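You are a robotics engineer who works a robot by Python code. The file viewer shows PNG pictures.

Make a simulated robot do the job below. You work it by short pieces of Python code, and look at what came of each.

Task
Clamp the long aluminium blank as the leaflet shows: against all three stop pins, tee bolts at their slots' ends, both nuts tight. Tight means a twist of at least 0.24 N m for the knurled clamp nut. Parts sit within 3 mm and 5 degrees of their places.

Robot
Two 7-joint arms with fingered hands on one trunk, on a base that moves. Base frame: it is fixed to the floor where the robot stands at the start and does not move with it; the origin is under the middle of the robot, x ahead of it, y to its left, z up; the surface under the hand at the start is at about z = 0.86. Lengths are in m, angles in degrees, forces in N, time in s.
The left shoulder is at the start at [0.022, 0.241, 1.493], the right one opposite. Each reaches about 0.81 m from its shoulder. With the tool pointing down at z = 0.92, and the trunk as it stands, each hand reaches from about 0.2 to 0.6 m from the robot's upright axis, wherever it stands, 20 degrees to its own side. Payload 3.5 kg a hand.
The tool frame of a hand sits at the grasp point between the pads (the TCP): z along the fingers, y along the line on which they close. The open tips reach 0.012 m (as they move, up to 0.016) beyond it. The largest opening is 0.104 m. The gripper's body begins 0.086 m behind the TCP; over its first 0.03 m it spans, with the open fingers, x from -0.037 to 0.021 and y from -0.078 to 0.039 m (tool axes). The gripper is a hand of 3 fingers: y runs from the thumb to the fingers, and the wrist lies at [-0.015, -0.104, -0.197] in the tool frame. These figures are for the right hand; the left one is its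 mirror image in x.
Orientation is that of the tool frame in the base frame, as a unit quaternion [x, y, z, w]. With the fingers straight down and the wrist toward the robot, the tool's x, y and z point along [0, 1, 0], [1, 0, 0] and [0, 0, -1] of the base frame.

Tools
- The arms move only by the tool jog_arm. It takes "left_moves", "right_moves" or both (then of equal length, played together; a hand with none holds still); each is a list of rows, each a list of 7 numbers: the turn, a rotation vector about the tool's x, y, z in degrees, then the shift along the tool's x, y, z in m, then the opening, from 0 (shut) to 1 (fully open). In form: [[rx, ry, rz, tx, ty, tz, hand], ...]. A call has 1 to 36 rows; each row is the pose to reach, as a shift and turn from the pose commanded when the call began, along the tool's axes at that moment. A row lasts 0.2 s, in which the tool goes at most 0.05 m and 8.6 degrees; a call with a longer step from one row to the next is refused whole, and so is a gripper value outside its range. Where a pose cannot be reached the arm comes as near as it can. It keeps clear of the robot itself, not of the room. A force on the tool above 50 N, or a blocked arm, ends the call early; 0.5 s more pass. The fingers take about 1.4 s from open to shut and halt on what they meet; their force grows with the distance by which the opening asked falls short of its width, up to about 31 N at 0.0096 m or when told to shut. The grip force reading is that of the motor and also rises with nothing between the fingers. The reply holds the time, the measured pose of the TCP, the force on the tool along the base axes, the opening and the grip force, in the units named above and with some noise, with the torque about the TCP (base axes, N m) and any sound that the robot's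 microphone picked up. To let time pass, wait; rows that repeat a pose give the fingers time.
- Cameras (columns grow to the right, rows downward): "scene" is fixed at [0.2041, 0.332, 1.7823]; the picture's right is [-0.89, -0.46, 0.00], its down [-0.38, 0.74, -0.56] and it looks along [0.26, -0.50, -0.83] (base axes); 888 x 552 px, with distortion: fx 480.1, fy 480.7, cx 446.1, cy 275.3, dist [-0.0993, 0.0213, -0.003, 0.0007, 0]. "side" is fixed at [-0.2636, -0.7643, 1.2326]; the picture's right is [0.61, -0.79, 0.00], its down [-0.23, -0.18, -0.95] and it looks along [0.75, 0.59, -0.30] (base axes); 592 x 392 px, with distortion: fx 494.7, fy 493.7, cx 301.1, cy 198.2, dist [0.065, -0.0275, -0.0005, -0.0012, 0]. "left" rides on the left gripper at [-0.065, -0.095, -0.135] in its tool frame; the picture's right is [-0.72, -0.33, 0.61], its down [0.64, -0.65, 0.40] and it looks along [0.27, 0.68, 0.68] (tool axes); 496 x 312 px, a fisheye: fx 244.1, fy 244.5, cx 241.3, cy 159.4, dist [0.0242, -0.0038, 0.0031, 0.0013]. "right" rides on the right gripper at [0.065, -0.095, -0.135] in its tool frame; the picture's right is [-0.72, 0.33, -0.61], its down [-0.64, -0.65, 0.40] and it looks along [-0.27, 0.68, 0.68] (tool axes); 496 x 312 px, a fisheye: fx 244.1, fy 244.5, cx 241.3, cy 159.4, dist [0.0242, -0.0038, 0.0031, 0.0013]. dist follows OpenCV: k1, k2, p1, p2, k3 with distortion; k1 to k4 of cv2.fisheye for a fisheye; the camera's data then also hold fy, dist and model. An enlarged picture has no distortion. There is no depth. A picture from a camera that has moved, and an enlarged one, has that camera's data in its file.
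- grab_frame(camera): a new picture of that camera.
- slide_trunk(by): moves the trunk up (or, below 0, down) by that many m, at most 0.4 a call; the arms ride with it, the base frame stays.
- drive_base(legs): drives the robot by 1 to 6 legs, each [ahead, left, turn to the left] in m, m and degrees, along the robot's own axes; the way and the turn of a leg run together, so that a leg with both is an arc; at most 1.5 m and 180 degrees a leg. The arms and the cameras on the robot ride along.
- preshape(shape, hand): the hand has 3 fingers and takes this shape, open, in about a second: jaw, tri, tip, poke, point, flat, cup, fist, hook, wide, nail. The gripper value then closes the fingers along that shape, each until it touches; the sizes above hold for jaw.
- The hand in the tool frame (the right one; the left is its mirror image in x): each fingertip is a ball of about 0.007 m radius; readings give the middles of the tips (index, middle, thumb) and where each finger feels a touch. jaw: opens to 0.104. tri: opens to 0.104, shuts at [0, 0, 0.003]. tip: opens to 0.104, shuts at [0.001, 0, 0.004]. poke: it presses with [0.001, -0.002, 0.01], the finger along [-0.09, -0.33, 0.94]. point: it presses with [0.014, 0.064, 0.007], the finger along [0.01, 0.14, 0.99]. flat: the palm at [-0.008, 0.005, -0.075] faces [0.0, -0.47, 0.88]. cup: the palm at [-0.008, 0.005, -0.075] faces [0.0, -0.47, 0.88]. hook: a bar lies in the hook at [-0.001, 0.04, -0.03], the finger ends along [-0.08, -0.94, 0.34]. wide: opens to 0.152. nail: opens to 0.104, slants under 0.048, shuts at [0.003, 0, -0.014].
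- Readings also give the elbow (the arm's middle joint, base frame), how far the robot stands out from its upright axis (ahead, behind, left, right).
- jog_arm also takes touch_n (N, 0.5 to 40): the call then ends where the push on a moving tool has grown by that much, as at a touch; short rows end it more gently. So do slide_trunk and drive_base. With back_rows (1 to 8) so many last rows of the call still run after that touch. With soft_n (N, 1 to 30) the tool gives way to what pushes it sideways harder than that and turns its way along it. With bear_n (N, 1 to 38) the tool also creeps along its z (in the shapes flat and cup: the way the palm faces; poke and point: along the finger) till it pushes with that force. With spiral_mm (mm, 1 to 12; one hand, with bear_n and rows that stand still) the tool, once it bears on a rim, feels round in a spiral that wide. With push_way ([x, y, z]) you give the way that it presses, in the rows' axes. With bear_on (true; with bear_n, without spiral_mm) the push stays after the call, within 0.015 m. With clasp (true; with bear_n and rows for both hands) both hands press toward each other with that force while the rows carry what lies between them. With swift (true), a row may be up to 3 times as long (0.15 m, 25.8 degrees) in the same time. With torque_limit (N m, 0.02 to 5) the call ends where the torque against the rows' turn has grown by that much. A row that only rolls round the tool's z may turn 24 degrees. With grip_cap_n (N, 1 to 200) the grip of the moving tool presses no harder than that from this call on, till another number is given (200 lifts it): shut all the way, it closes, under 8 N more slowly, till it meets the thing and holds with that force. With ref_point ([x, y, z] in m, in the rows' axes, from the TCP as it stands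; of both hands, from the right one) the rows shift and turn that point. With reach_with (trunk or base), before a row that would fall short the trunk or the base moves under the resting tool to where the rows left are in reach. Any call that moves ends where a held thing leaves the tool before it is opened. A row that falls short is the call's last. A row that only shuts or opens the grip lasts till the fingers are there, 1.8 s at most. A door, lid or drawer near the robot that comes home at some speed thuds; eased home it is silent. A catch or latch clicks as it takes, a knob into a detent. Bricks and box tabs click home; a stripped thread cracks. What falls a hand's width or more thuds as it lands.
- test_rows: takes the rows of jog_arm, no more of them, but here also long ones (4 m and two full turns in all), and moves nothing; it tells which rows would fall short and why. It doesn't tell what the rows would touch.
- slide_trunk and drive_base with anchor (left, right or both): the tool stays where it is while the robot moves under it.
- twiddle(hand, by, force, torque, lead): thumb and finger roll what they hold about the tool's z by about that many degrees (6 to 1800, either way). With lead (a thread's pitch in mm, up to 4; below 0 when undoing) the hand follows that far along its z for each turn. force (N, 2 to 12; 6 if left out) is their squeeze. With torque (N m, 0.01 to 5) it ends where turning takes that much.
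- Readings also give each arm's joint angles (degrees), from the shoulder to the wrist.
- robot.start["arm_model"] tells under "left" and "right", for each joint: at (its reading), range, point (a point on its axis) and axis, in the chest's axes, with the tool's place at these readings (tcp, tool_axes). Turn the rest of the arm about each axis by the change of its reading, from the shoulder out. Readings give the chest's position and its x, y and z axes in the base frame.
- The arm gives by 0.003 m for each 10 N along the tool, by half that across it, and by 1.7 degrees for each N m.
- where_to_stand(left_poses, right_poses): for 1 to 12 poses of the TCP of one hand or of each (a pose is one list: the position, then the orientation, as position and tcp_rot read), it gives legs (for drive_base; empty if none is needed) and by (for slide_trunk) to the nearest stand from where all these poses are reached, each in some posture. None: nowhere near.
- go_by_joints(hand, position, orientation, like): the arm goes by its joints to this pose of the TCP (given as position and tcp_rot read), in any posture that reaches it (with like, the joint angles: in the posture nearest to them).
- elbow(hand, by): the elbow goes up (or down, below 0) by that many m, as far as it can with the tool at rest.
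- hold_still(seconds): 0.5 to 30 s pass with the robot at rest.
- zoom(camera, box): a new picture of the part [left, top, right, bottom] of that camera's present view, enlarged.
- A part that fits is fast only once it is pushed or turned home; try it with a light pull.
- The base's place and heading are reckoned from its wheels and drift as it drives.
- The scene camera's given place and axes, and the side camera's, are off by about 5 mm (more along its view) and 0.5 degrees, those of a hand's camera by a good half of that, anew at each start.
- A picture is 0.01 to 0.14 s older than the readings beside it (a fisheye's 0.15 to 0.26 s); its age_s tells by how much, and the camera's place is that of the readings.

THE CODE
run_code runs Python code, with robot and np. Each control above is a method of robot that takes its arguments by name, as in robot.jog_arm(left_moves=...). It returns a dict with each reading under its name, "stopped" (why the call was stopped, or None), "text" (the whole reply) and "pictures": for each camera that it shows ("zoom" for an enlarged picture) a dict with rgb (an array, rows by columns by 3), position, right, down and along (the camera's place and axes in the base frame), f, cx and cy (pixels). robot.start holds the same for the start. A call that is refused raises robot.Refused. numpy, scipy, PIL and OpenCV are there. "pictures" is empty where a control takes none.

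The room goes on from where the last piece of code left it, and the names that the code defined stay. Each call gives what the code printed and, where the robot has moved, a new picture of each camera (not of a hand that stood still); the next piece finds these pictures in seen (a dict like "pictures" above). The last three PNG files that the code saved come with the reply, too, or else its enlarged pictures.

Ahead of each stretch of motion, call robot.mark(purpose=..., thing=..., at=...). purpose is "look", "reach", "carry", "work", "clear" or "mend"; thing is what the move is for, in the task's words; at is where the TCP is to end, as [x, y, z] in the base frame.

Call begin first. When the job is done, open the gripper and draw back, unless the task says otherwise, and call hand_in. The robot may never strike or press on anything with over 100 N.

Request:
begin()

```text
The code runs in /workdir/runs/start0.
clock: 0.0
left_position: [0.3443, -0.0403, 1.1566]
left_tcp_rot: [0.707, 0.707, 0.0, 0.0]
left_contact_force: [1.3, 0.6, 0.2]
left_moment: [-0.01, 0.03, -0.03]
left_grip_width: 0.1037
left_grip_force: 0.0
left_shape: jaw
left_fingertips: [[-0.0062, 0.058, 0.0029], [0.0115, 0.0597, 0.0042], [-0.0005, -0.0588, 0.002]]
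left_joint angles: [17.1, -5.6, -55.4, 112.7, -20.3, -104.4, 47.9]
left_elbow: [0.1255, 0.1894, 1.2124]
right_position: [0.3491, -0.3889, 1.1254]
right_tcp_rot: [0.707, 0.707, 0.0, -0.001]
right_contact_force: [0.0, 0.4, 0.8]
right_moment: [0.02, -0.02, 0.01]
right_grip_width: 0.1036
right_grip_force: 0.0
right_shape: jaw
right_fingertips: [[0.0064, 0.0579, 0.0033], [-0.0111, 0.0587, 0.0041], [0.0003, -0.0587, 0.0017]]
right_joint angles: [-13.5, 86.8, -21.8, 124.0, 27.8, -39.5, 64.7]
right_elbow: [0.0419, -0.5418, 1.4613]
trunk travel left (down, up): [-0.587, 0.167]
robot x, y, heading: [-0.0041, -0.0016, -0.0]
stands out: [0.425, 0.24, 0.299, 0.607]
chest position: [0.0033, 0.0009, 1.4932]
chest axes: [[1.0, 0.0, -0.0068], [0.0, 1.0, 0.0], [0.0068, 0.0, 1.0]]
at 0 s; pictures: scene, right, left, side
```

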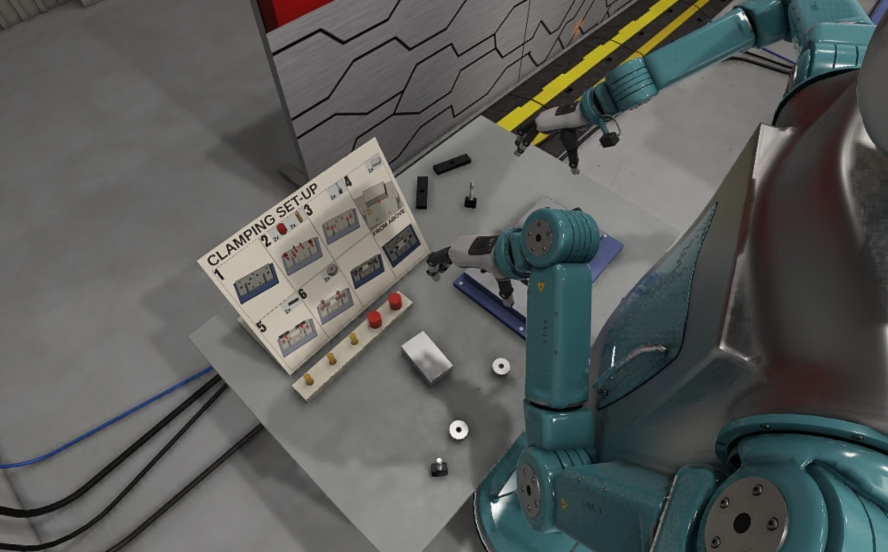

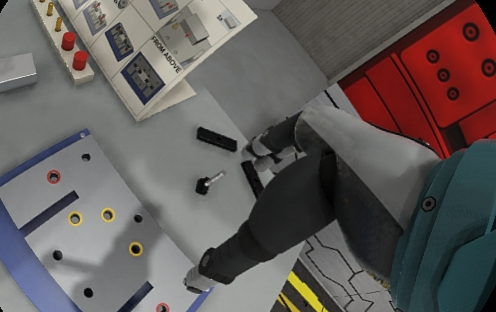

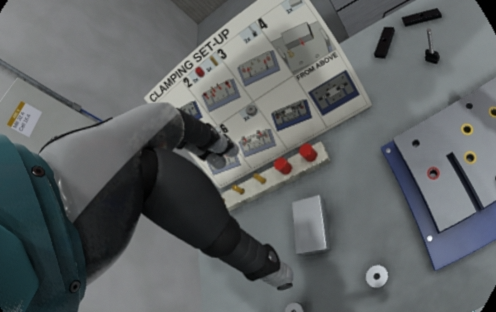

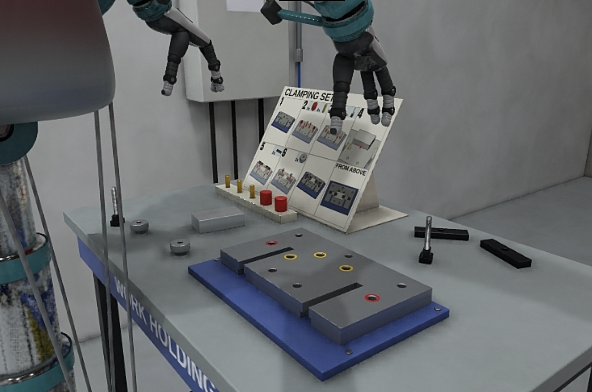

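```python
import numpy as np, cv2
from PIL import Image
print(robot.start.keys())
for k,v in robot.start['pictures'].items():
    print(k,{a:(b if a!='rgb' else b.shape) for a,b in v.items()})
def Z(cam,box,name):
    r=robot.zoom(camera=cam,box=box)
    p=r['pictures']['zoom']
    Image.fromarray(p['rgb']).save(name+'.png')
    print(name,p['rgb'].shape,{a:b for a,b in p.items() if a!='rgb'})
    return p
z1=Z('scene',[190,130,440,380],'z1')
z2=Z('scene',[205,210,335,320],'z2')
z3=Z('scene',[290,140,430,270],'z3')
```

```text
dict_keys(['stopped', 'text', 'clock', 'left_position', 'left_tcp_rot', 'left_contact_force', 'left_moment', 'left_grip_width', 'left_grip_force', 'left_shape', 'left_fingertips', 'left_joint angles', 'left_elbow', 'right_position', 'right_tcp_rot', 'right_contact_force', 'right_moment', 'right_grip_width', 'right_grip_force', 'right_shape', 'right_fingertips', 'right_joint angles', 'right_elbow', 'trunk travel left (down, up)', 'robot x, y, heading', 'stands out', 'chest position', 'chest axes', 'pictures', 'arm_model'])
scene {'position': array([0.2041, 0.332 , 1.7823]), 'right': array([-0.8869, -0.462 ,  0.    ]), 'down': array([-0.383 ,  0.7352, -0.5594]), 'along': array([ 0.2584, -0.4961, -0.8289]), 'f': 480.1, 'cx': 446.1, 'cy': 275.3, 'fy': 480.7, 'dist': array([-0.0993,  0.0213, -0.003 ,  0.0007,  0.    ]), 'model': 'radial', 'age_s': 0.104, 'rgb': (552, 888, 3)}
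right {'position': array([ 0.2541, -0.3245,  1.2612]), 'right': array([ 0.326 , -0.719 ,  0.6138]), 'down': array([-0.6523, -0.6411, -0.4045]), 'along': array([ 0.6842, -0.2685, -0.678 ]), 'f': 244.1, 'cx': 241.3, 'cy': 159.4, 'fy': 244.5, 'dist': array([ 0.0242, -0.0038,  0.0031,  0.0013]), 'model': 'fisheye', 'age_s': 0.159, 'rgb': (312, 496, 3)}
left {'position': array([ 0.2501, -0.1041,  1.2911]), 'right': array([-0.3274, -0.7193, -0.6126]), 'down': array([-0.6524,  0.6412, -0.4041]), 'along': array([ 0.6835,  0.2674, -0.6792]), 'f': 244.1, 'cx': 241.3, 'cy': 159.4, 'fy': 244.5, 'dist': array([ 0.0242, -0.0038,  0.0031,  0.0013]), 'model': 'fisheye', 'age_s': 0.209, 'rgb': (312, 496, 3)}
side {'position': array([-0.2636, -0.7643,  1.2326]), 'right': array([ 0.6146, -0.7889,  0.    ]), 'down': array([-0.2345, -0.1827, -0.9548]), 'along': array([ 0.7532,  0.5868, -0.2973]), 'f': 494.7, 'cx': 301.1, 'cy': 198.2, 'fy': 493.7, 'dist': array([ 0.065 , -0.0275, -0.0005, -0.0012,  0.    ]), 'model': 'radial', 'age_s': 0.098, 'rgb': (392, 592, 3)}
z1 (549, 888, 3) {'position': array([0.2041, 0.332 , 1.7823]), 'right': array([-0.8869, -0.462 ,  0.    ]), 'down': array([-0.383 ,  0.7352, -0.5594]), 'along': array([ 0.2584, -0.4961, -0.8289]), 'f': 1019.6, 'cx': 732.4, 'cy': 318.1, 'age_s': 0.104}
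z2 (549, 888, 3) {'position': array([0.2041, 0.332 , 1.7823]), 'right': array([-0.8869, -0.462 ,  0.    ]), 'down': array([-0.383 ,  0.7352, -0.5594]), 'along': array([ 0.2584, -0.4961, -0.8289]), 'f': 2336.9, 'cx': 1319.0, 'cy': 323.8, 'age_s': 0.104}
z3 (549, 888, 3) {'position': array([0.2041, 0.332 , 1.7823]), 'right': array([-0.8869, -0.462 ,  0.    ]), 'down': array([-0.383 ,  0.7352, -0.5594]), 'along': array([ 0.2584, -0.4961, -0.8289]), 'f': 1998.5, 'cx': 808.0, 'cy': 570.9, 'age_s': 0.104}
at 0 s; pictures: z1.png, z2.png, z3.png
```

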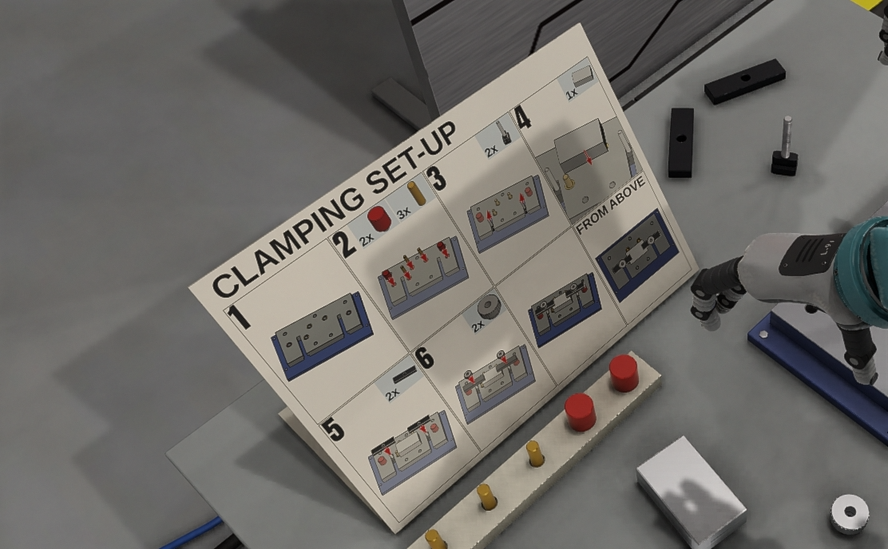

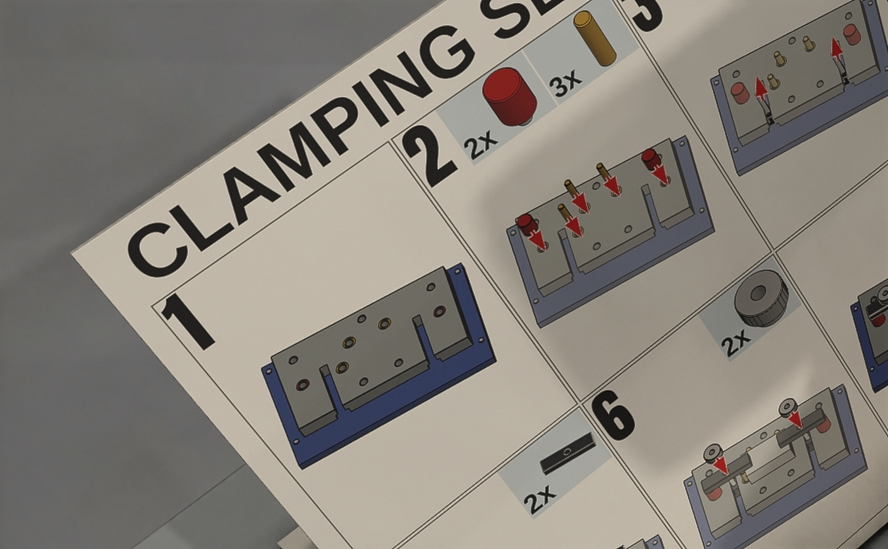

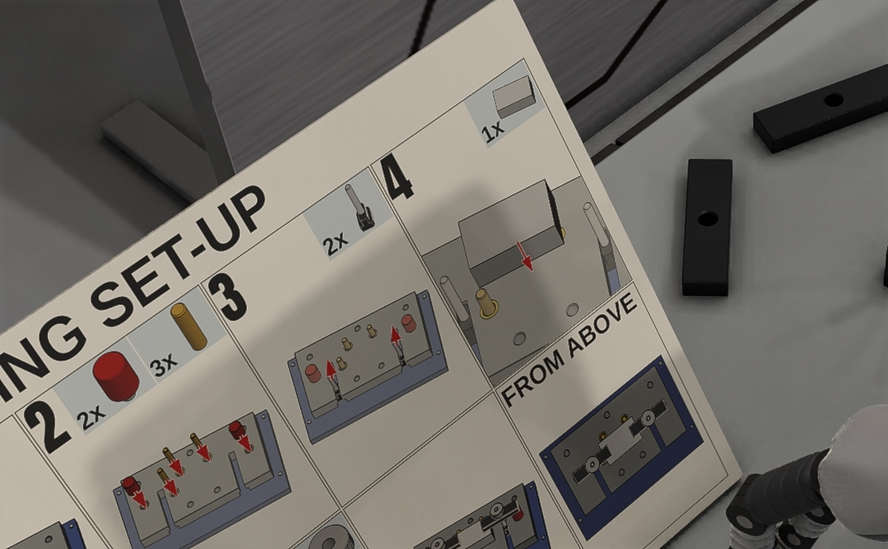

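```python
def Zq(cam,box):
    r=robot.zoom(camera=cam,box=box)
    return r['pictures']['zoom']
def ray(p,u,v):
    # unit ray in base
    if 'model' in p and p.get('model')=='fisheye':
        K=np.array([[p['f'],0,p['cx']],[0,p['fy'],p['cy']],[0,0,1]])
        x=cv2.fisheye.undistortPoints(np.array([[[u,v]]],float),K,np.array(p['dist'],float))[0,0]
    elif p.get('model')=='radial':
        K=np.array([[p['f'],0,p['cx']],[0,p['fy'],p['cy']],[0,0,1]])
        x=cv2.undistortPoints(np.array([[[u,v]]],float),K,np.array(p['dist'],float))[0,0]
    else:
        x=[(u-p['cx'])/p['f'],(v-p['cy'])/p['f']]
    d=x[0]*np.array(p['right'])+x[1]*np.array(p['down'])+np.array(p['along'])
    return d/np.linalg.norm(d)
def proj(p,P):
    P=np.atleast_2d(np.array(P,float))
    R=np.array([p['right'],p['down'],p['along']])
    c=(P-np.array(p['position']))@R.T
    if p.get('model')=='fisheye':
        K=np.array([[p['f'],0,p['cx']],[0,p['fy'],p['cy']],[0,0,1]])
        o=cv2.fisheye.projectPoints(c.reshape(-1,1,3),np.zeros(3),np.zeros(3),K,np.array(p['dist'],float))[0][:,0]
    elif p.get('model')=='radial':
        K=np.array([[p['f'],0,p['cx']],[0,p['fy'],p['cy']],[0,0,1]])
        o=cv2.projectPoints(c.reshape(-1,1,3),np.zeros(3),np.zeros(3),K,np.array(p['dist'],float))[0][:,0]
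    else:
        o=np.c_[c[:,0]/c[:,2]*p['f']+p['cx'],c[:,1]/c[:,2]*p['f']+p['cy']]
    return o
def atz(p,u,v,z):
    d=ray(p,u,v);o=np.array(p['position'])
    return o+d*(z-o[2])/d[2]
def tri(obs):
    A=np.zeros((3,3));b=np.zeros(3)
    for p,u,v in obs:
        d=ray(p,u,v);o=np.array(p['position']);M=np.eye(3)-np.outer(d,d)
        A+=M;b+=M@o
    X=np.linalg.solve(A,b)
    res=[np.linalg.norm(np.cross(X-np.array(p['position']),ray(p,u,v))) for p,u,v in obs]
    return X,np.round(res,4)
# leaflet corners in z1
cs=[(188,288),(583,23),(700,272),(398,534)]
rays=[ray(z1,*c) for c in cs]
def rect(p,W=2400,H=1700):
    src=proj(p,[z1['position']+r for r in rays]).astype(np.float32)
    dst=np.float32([[0,0],[W,0],[W,H],[0,H]])
    M=cv2.getPerspectiveTransform(src,dst)
    im=cv2.warpPerspective(p['rgb'],M,(W,H),flags=cv2.INTER_CUBIC)
    m=cv2.warpPerspective(np.ones(p['rgb'].shape[:2],np.uint8),M,(W,H),flags=cv2.INTER_NEAREST)
    return im,cv2.erode(m,np.ones((7,7),np.uint8))
tot=np.zeros((1700,2400,3),np.uint8)
for x in (190,300):
  for y in (130,200,270,300):
    p=Zq('scene',[x,y,x+148,y+92])
    im,m=rect(p); tot[m>0]=im[m>0]
tot=np.clip(tot.astype(float)*1.3,0,255).astype(np.uint8)
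Image.fromarray(tot[150:950,:1250]).save('l1.png')
Image.fromarray(tot[150:950,1150:]).save('l2.png')
Image.fromarray(tot[900:,1150:]).save('l3.png')
```

```text
at 0 s; pictures: l1.png, l2.png, l3.png
```

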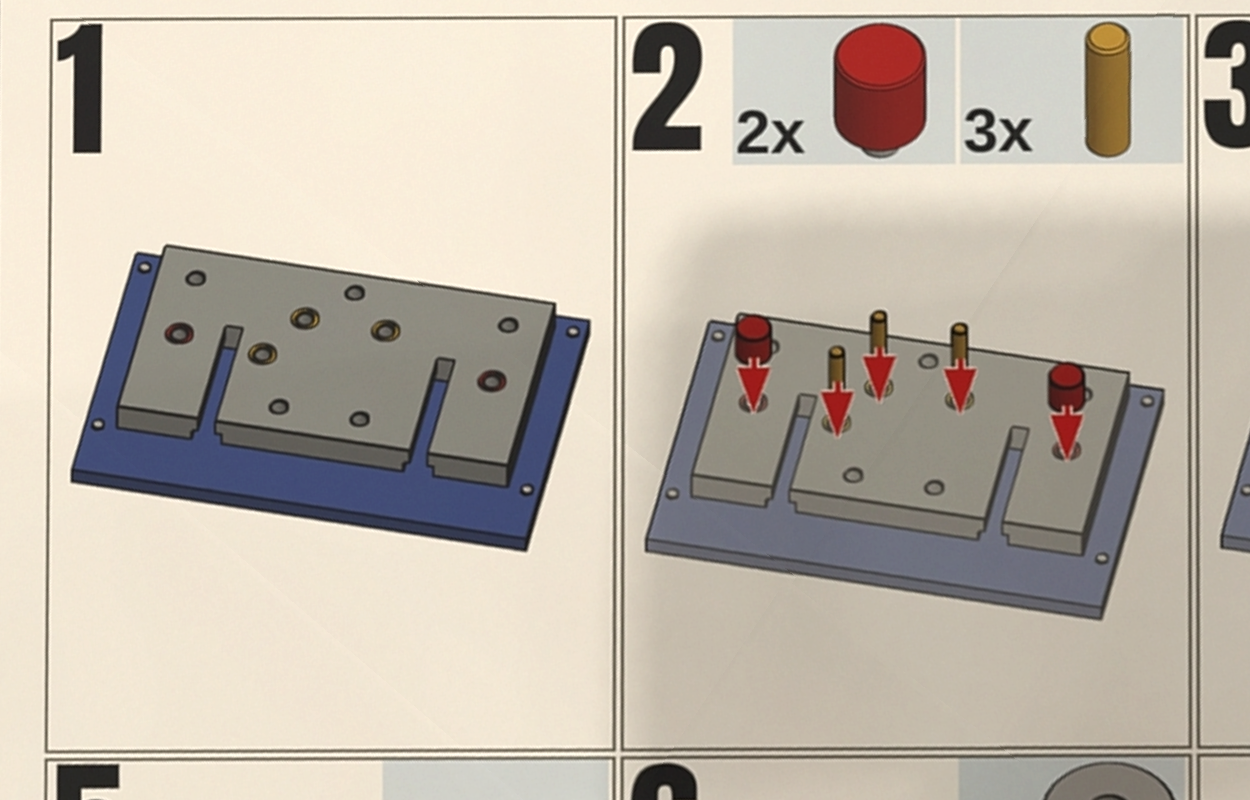

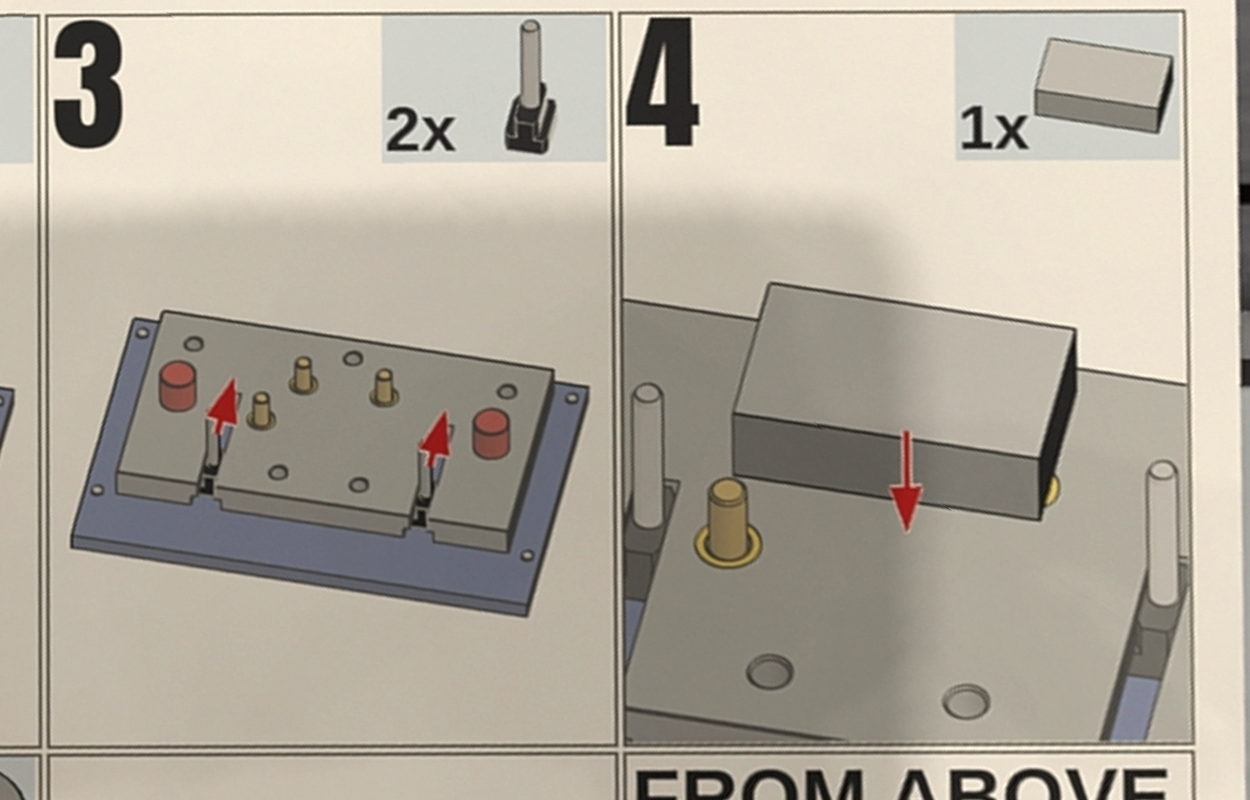

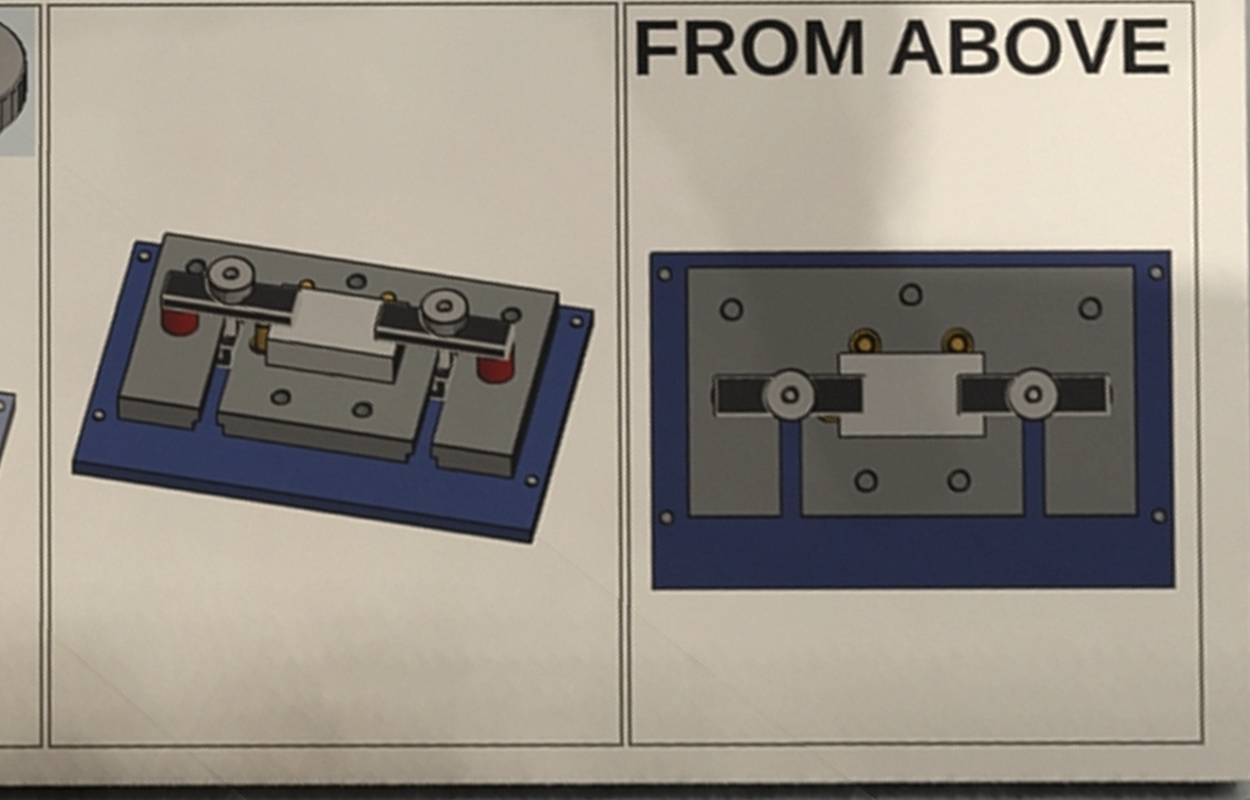

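```python
Image.fromarray(tot[900:,:1250]).save('l4.png')
s1=Z('side',[180,215,460,390],'s1')
s2=Z('side',[95,160,305,270],'s2')
```

```text
s1 (393, 592, 3) {'position': array([-0.2636, -0.7643,  1.2326]), 'right': array([ 0.6146, -0.7889,  0.    ]), 'down': array([-0.2345, -0.1827, -0.9548]), 'along': array([ 0.7532,  0.5868, -0.2973]), 'f': 1051.4, 'cx': 256.0, 'cy': -24.1, 'age_s': 0.098}
s2 (393, 592, 3) {'position': array([-0.2636, -0.7643,  1.2326]), 'right': array([ 0.6146, -0.7889,  0.    ]), 'down': array([-0.2345, -0.1827, -0.9548]), 'along': array([ 0.7532,  0.5868, -0.2973]), 'f': 1410.3, 'cx': 580.6, 'cy': 148.3, 'age_s': 0.098}
at 0 s; pictures: l4.png, s1.png, s2.png
```

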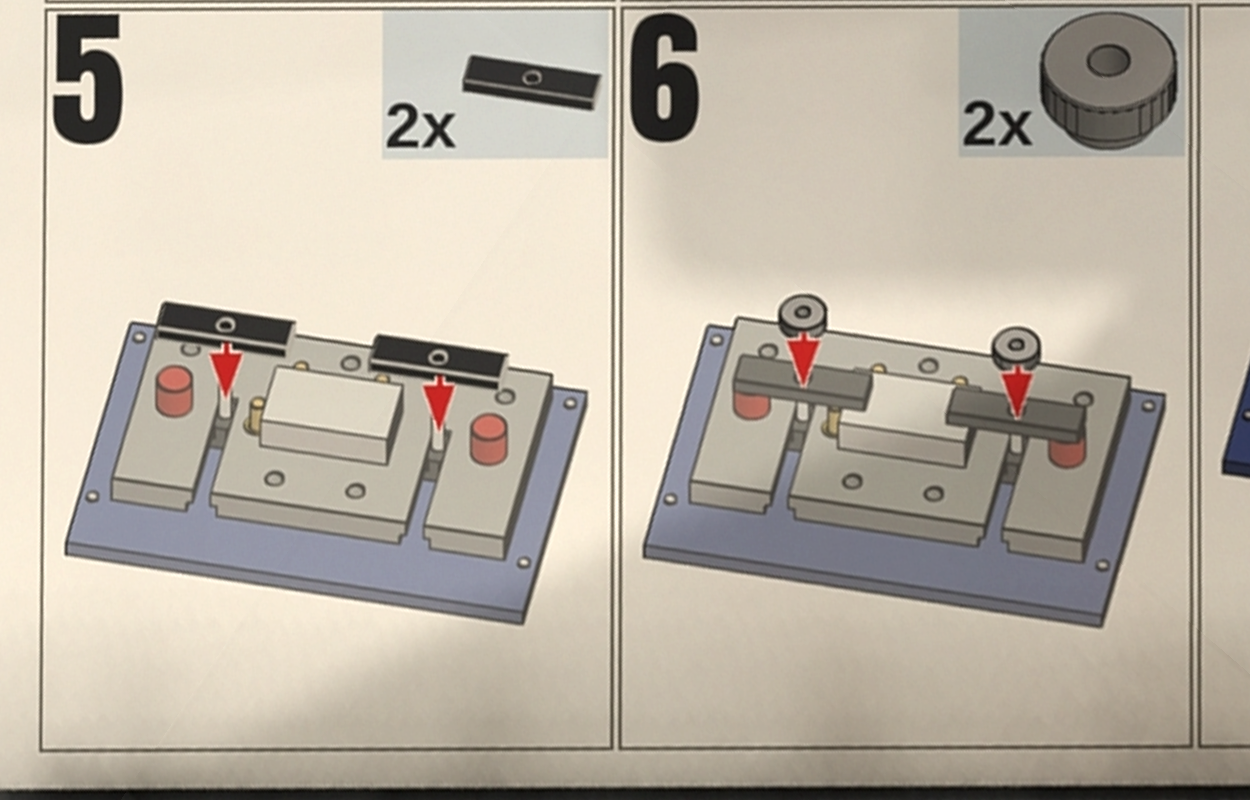

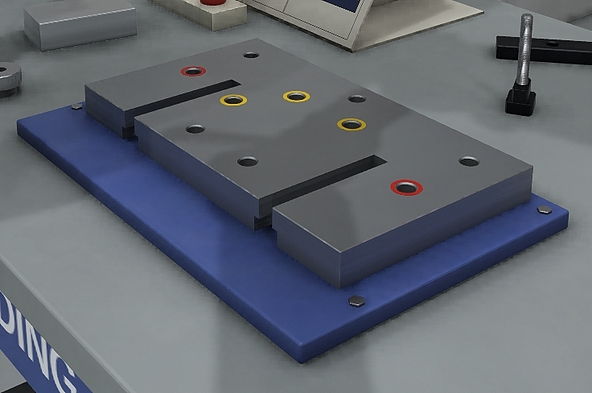

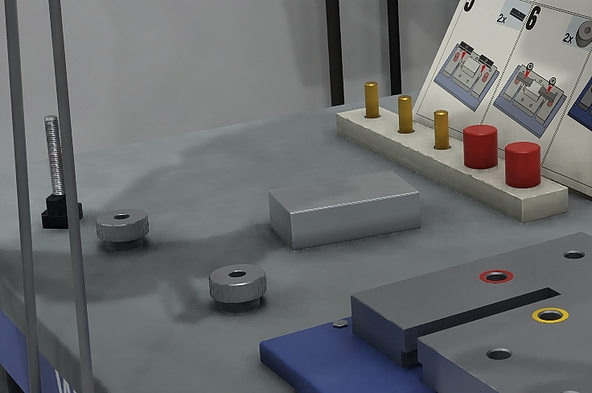

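```python
a1=Z('scene',[285,285,425,405],'a1')
a2=Z('scene',[390,325,530,485],'a2')
a3=Z('scene',[400,135,530,225],'a3')
```

```text
a1 (549, 888, 3) {'position': array([0.2041, 0.332 , 1.7823]), 'right': array([-0.8869, -0.462 ,  0.    ]), 'down': array([-0.383 ,  0.7352, -0.5594]), 'along': array([ 0.2584, -0.4961, -0.8289]), 'f': 2148.1, 'cx': 859.3, 'cy': -43.7, 'age_s': 0.104}
a2 (549, 888, 3) {'position': array([0.2041, 0.332 , 1.7823]), 'right': array([-0.8869, -0.462 ,  0.    ]), 'down': array([-0.383 ,  0.7352, -0.5594]), 'along': array([ 0.2584, -0.4961, -0.8289]), 'f': 1595.7, 'cx': 396.7, 'cy': -165.3, 'age_s': 0.104}
a3 (549, 888, 3) {'position': array([0.2041, 0.332 , 1.7823]), 'right': array([-0.8869, -0.462 ,  0.    ]), 'down': array([-0.383 ,  0.7352, -0.5594]), 'along': array([ 0.2584, -0.4961, -0.8289]), 'f': 2897.8, 'cx': 328.8, 'cy': 852.6, 'age_s': 0.104}
at 0 s; pictures: a1.png, a2.png, a3.png
```

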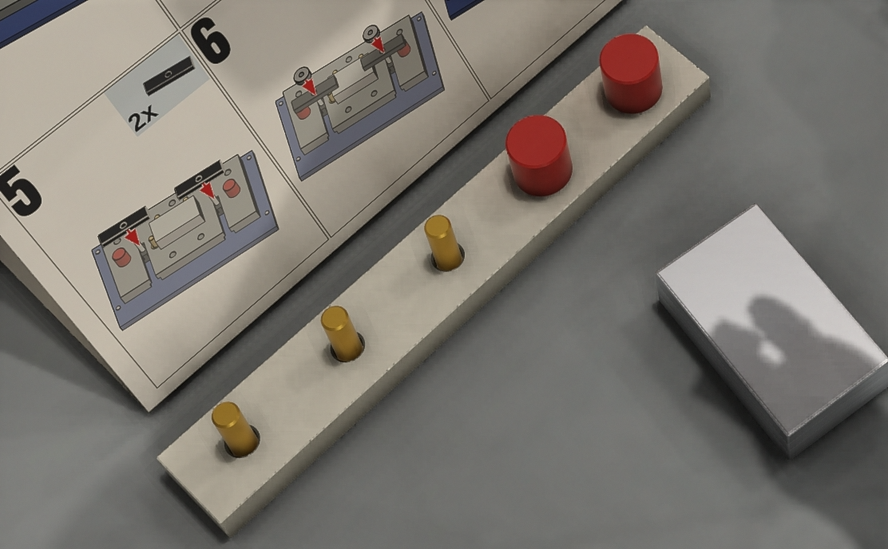

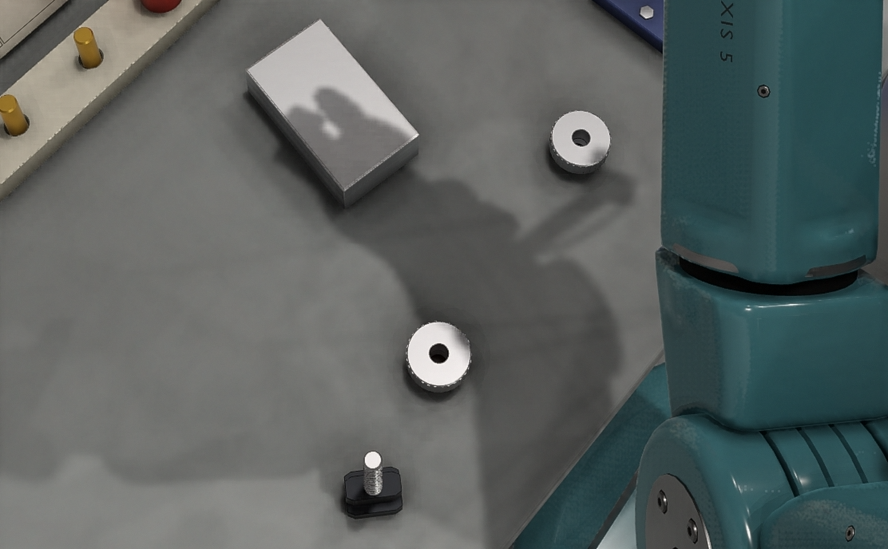

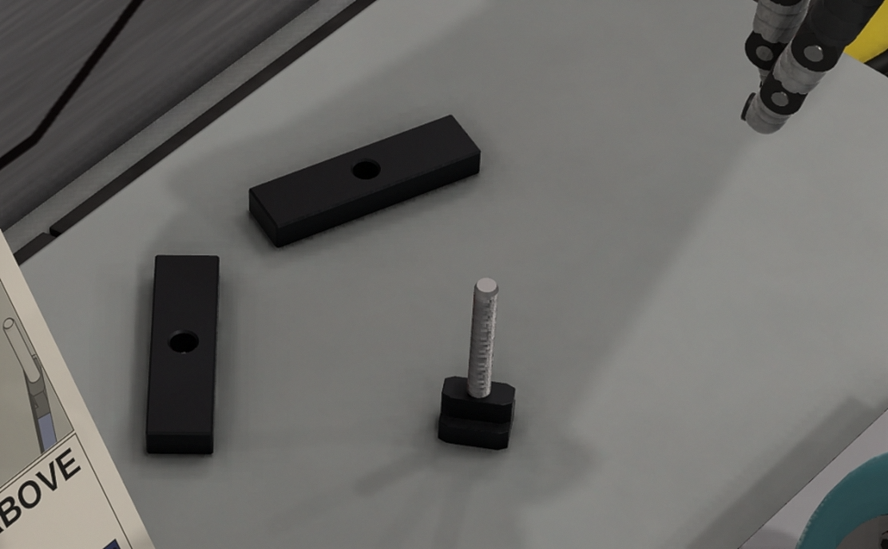

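```python
def Zs(cam,box,name,s=2):
    p=Zq(cam,box)
    im=cv2.resize(p['rgb'],None,fx=s,fy=s,interpolation=cv2.INTER_CUBIC)
    q=dict(p);q['rgb']=im;q['f']=p['f']*s;q['cx']=(p['cx']+0.5)*s-0.5;q['cy']=(p['cy']+0.5)*s-0.5
    if name: Image.fromarray(im).save(name+'.png')
    print(name,im.shape,{a:b for a,b in q.items() if a!='rgb'})
    return q
b1=Zs('right',[0,120,230,312],'b1')
b2=Zs('left',[370,70,496,280],'b2')
b3=Zs('left',[220,130,400,312],'b3')
```

```text
b1 (992, 992, 3) {'position': array([ 0.2541, -0.3245,  1.2612]), 'right': array([ 0.326 , -0.719 ,  0.6138]), 'down': array([-0.6523, -0.6411, -0.4045]), 'along': array([ 0.6842, -0.2685, -0.678 ]), 'f': 416.2, 'cx': 892.7, 'cy': 99.5, 'age_s': 0.159}
b2 (992, 992, 3) {'position': array([ 0.2501, -0.1041,  1.2911]), 'right': array([-0.3274, -0.7193, -0.6126]), 'down': array([-0.6524,  0.6412, -0.4041]), 'along': array([ 0.6835,  0.2674, -0.6792]), 'f': 668.0, 'cx': -315.7, 'cy': 407.3, 'age_s': 0.209}
b3 (992, 992, 3) {'position': array([ 0.2501, -0.1041,  1.2911]), 'right': array([-0.3274, -0.7193, -0.6126]), 'down': array([-0.6524,  0.6412, -0.4041]), 'along': array([ 0.6835,  0.2674, -0.6792]), 'f': 1006.8, 'cx': 102.7, 'cy': 140.5, 'age_s': 0.209}
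at 0 s; pictures: b1.png, b2.png, b3.png
```

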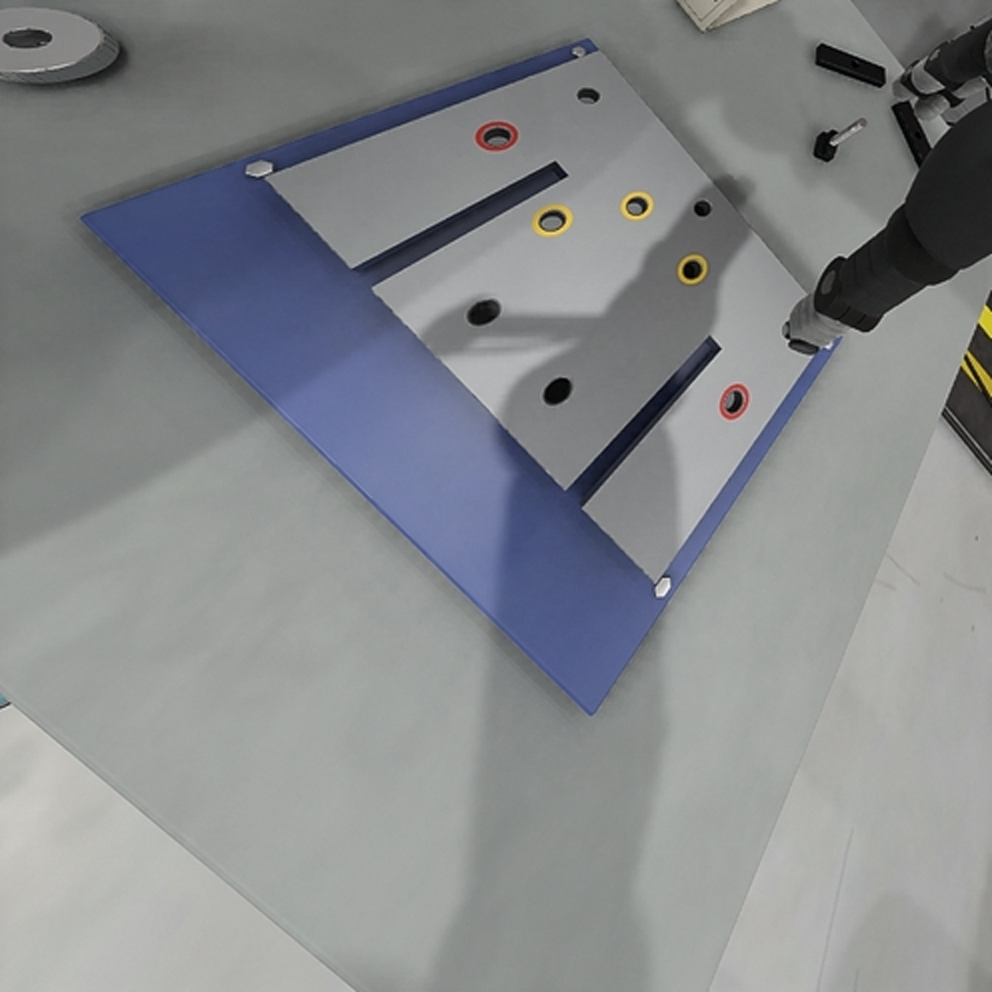

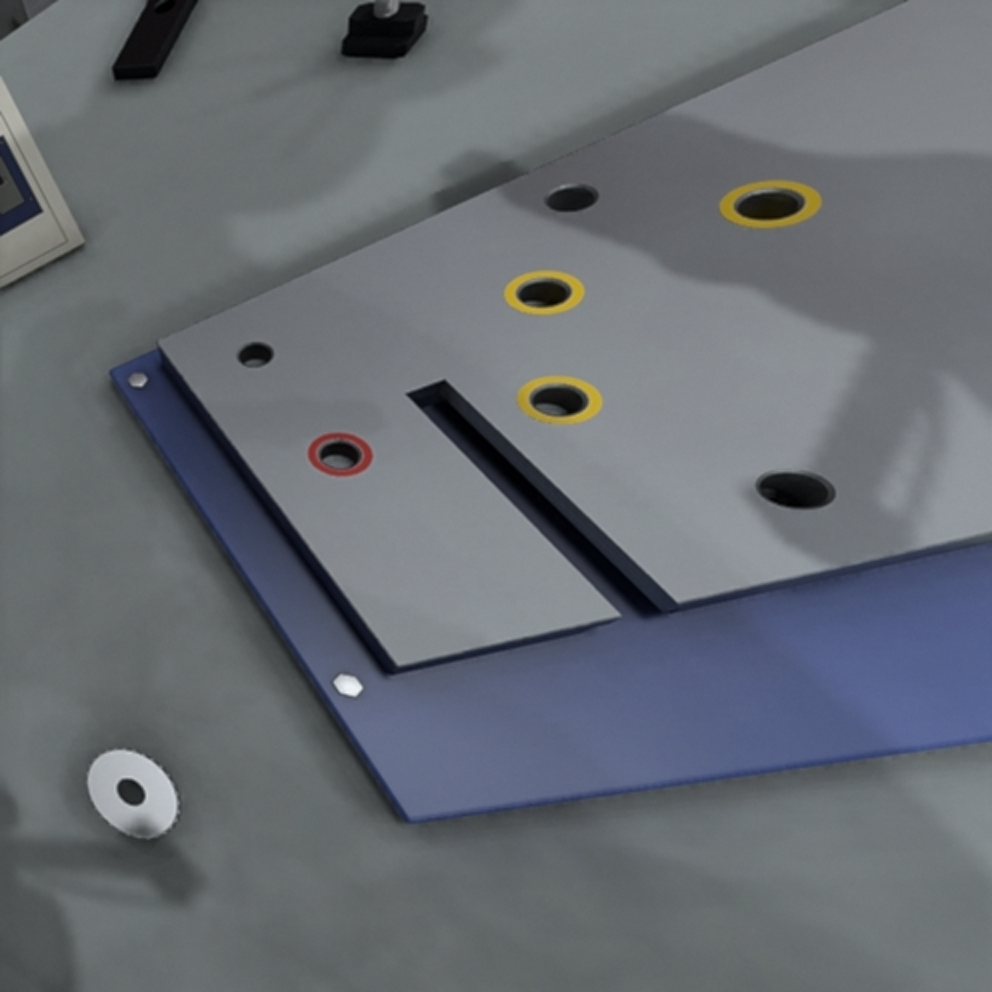

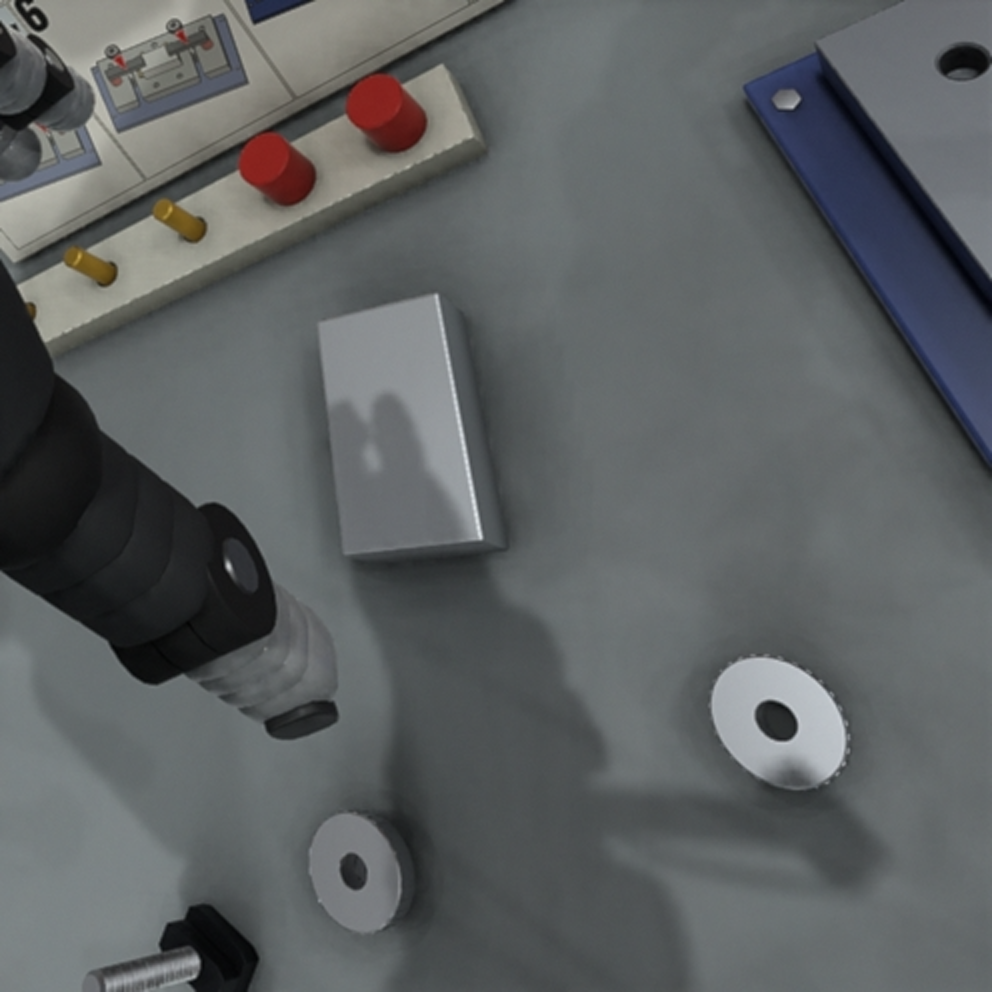

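```python
s3=Zs('side',[205,160,305,226],'s3')
s4=Zs('side',[405,205,540,280],'s4')
s5=Zs('side',[95,180,200,262],'s5')
```

```text
s3 (786, 1184, 3) {'position': array([-0.2636, -0.7643,  1.2326]), 'right': array([ 0.6146, -0.7889,  0.    ]), 'down': array([-0.2345, -0.1827, -0.9548]), 'along': array([ 0.7532,  0.5868, -0.2973]), 'f': 5872.2, 'cx': 1137.9, 'cy': 454.5, 'age_s': 0.098}
s4 (786, 1184, 3) {'position': array([-0.2636, -0.7643,  1.2326]), 'right': array([ 0.6146, -0.7889,  0.    ]), 'down': array([-0.2345, -0.1827, -0.9548]), 'along': array([ 0.7532,  0.5868, -0.2973]), 'f': 4417.4, 'cx': -924.1, 'cy': -2.1, 'age_s': 0.098}
s5 (786, 1184, 3) {'position': array([-0.2636, -0.7643,  1.2326]), 'right': array([ 0.6146, -0.7889,  0.    ]), 'down': array([-0.2345, -0.1827, -0.9548]), 'along': array([ 0.7532,  0.5868, -0.2973]), 'f': 4740.6, 'cx': 2050.9, 'cy': 174.7, 'age_s': 0.098}
at 0 s; pictures: s3.png, s4.png, s5.png
```

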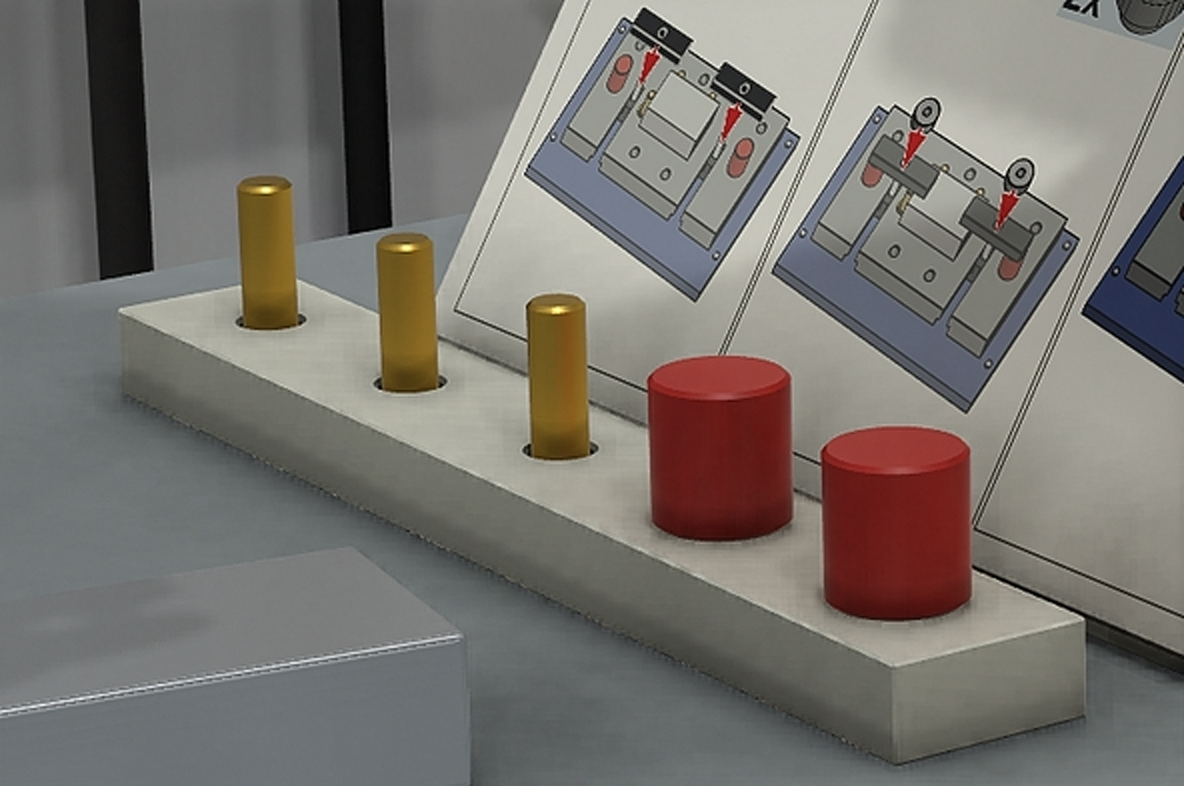

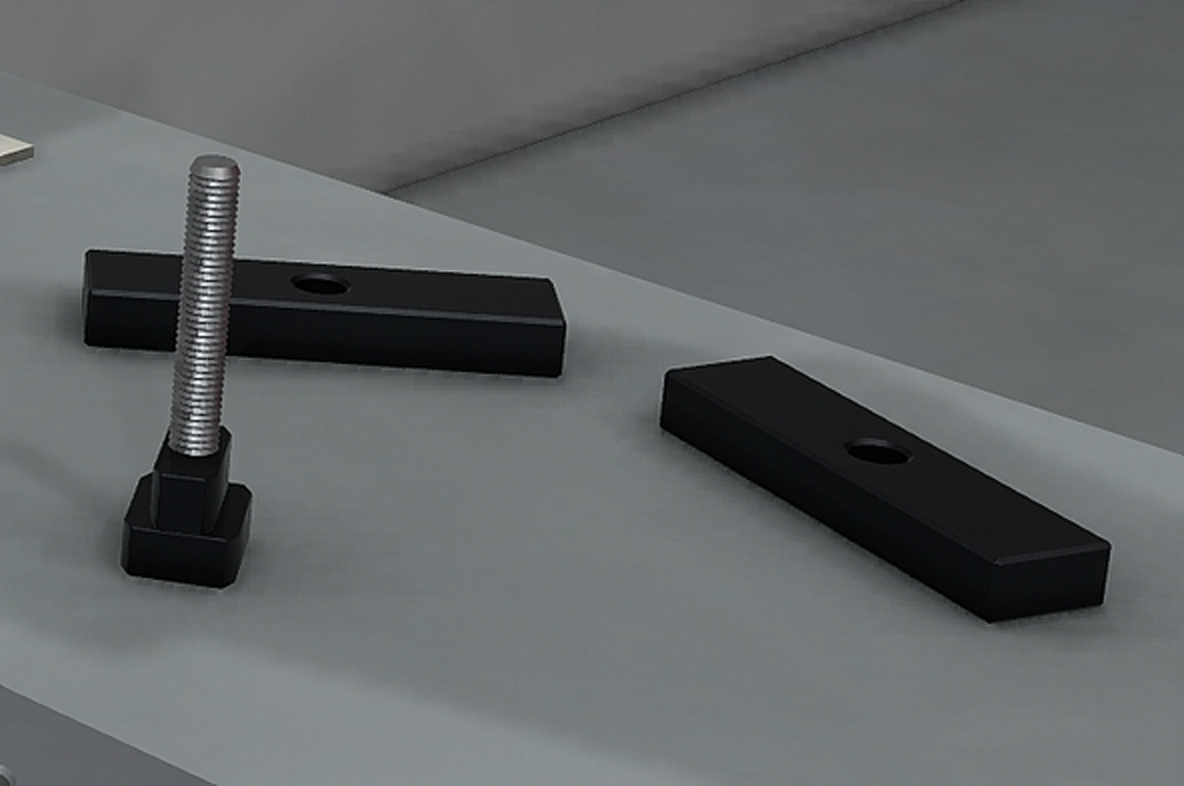

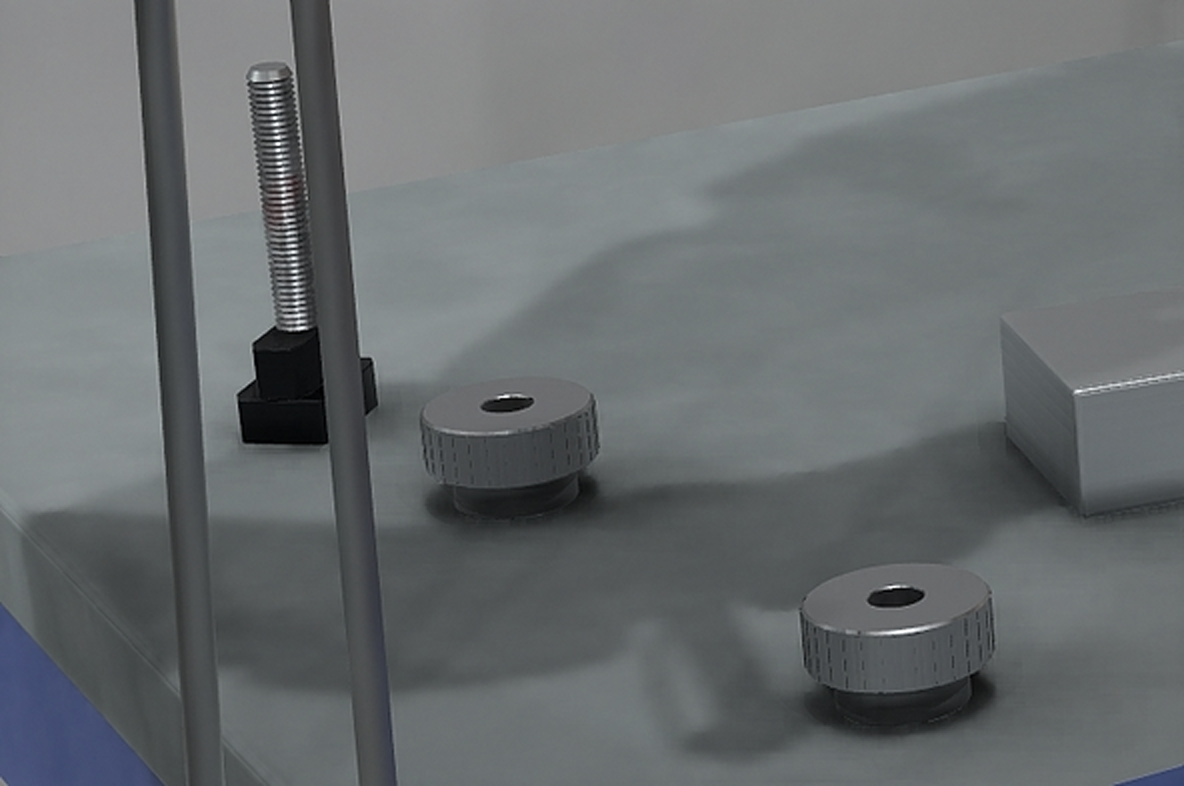

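```python
s6=Zs('side',[210,220,350,310],'s6')
s7=Zs('side',[285,250,455,360],'s7')
b4=Zs('right',[175,115,270,205],'b4')
```

```text
s6 (786, 1184, 3) {'position': array([-0.2636, -0.7643,  1.2326]), 'right': array([ 0.6146, -0.7889,  0.    ]), 'down': array([-0.2345, -0.1827, -0.9548]), 'along': array([ 0.7532,  0.5868, -0.2973]), 'f': 4190.8, 'cx': 770.1, 'cy': -172.7, 'age_s': 0.098}
s7 (786, 1184, 3) {'position': array([-0.2636, -0.7643,  1.2326]), 'right': array([ 0.6146, -0.7889,  0.    ]), 'down': array([-0.2345, -0.1827, -0.9548]), 'along': array([ 0.7532,  0.5868, -0.2973]), 'f': 3462.4, 'cx': 113.1, 'cy': -351.7, 'age_s': 0.098}
b4 (992, 992, 3) {'position': array([ 0.2541, -0.3245,  1.2612]), 'right': array([ 0.326 , -0.719 ,  0.6138]), 'down': array([-0.6523, -0.6411, -0.4045]), 'along': array([ 0.6842, -0.2685, -0.678 ]), 'f': 2478.4, 'cx': 696.7, 'cy': 489.7, 'age_s': 0.159}
at 0 s; pictures: s6.png, s7.png, b4.png
```

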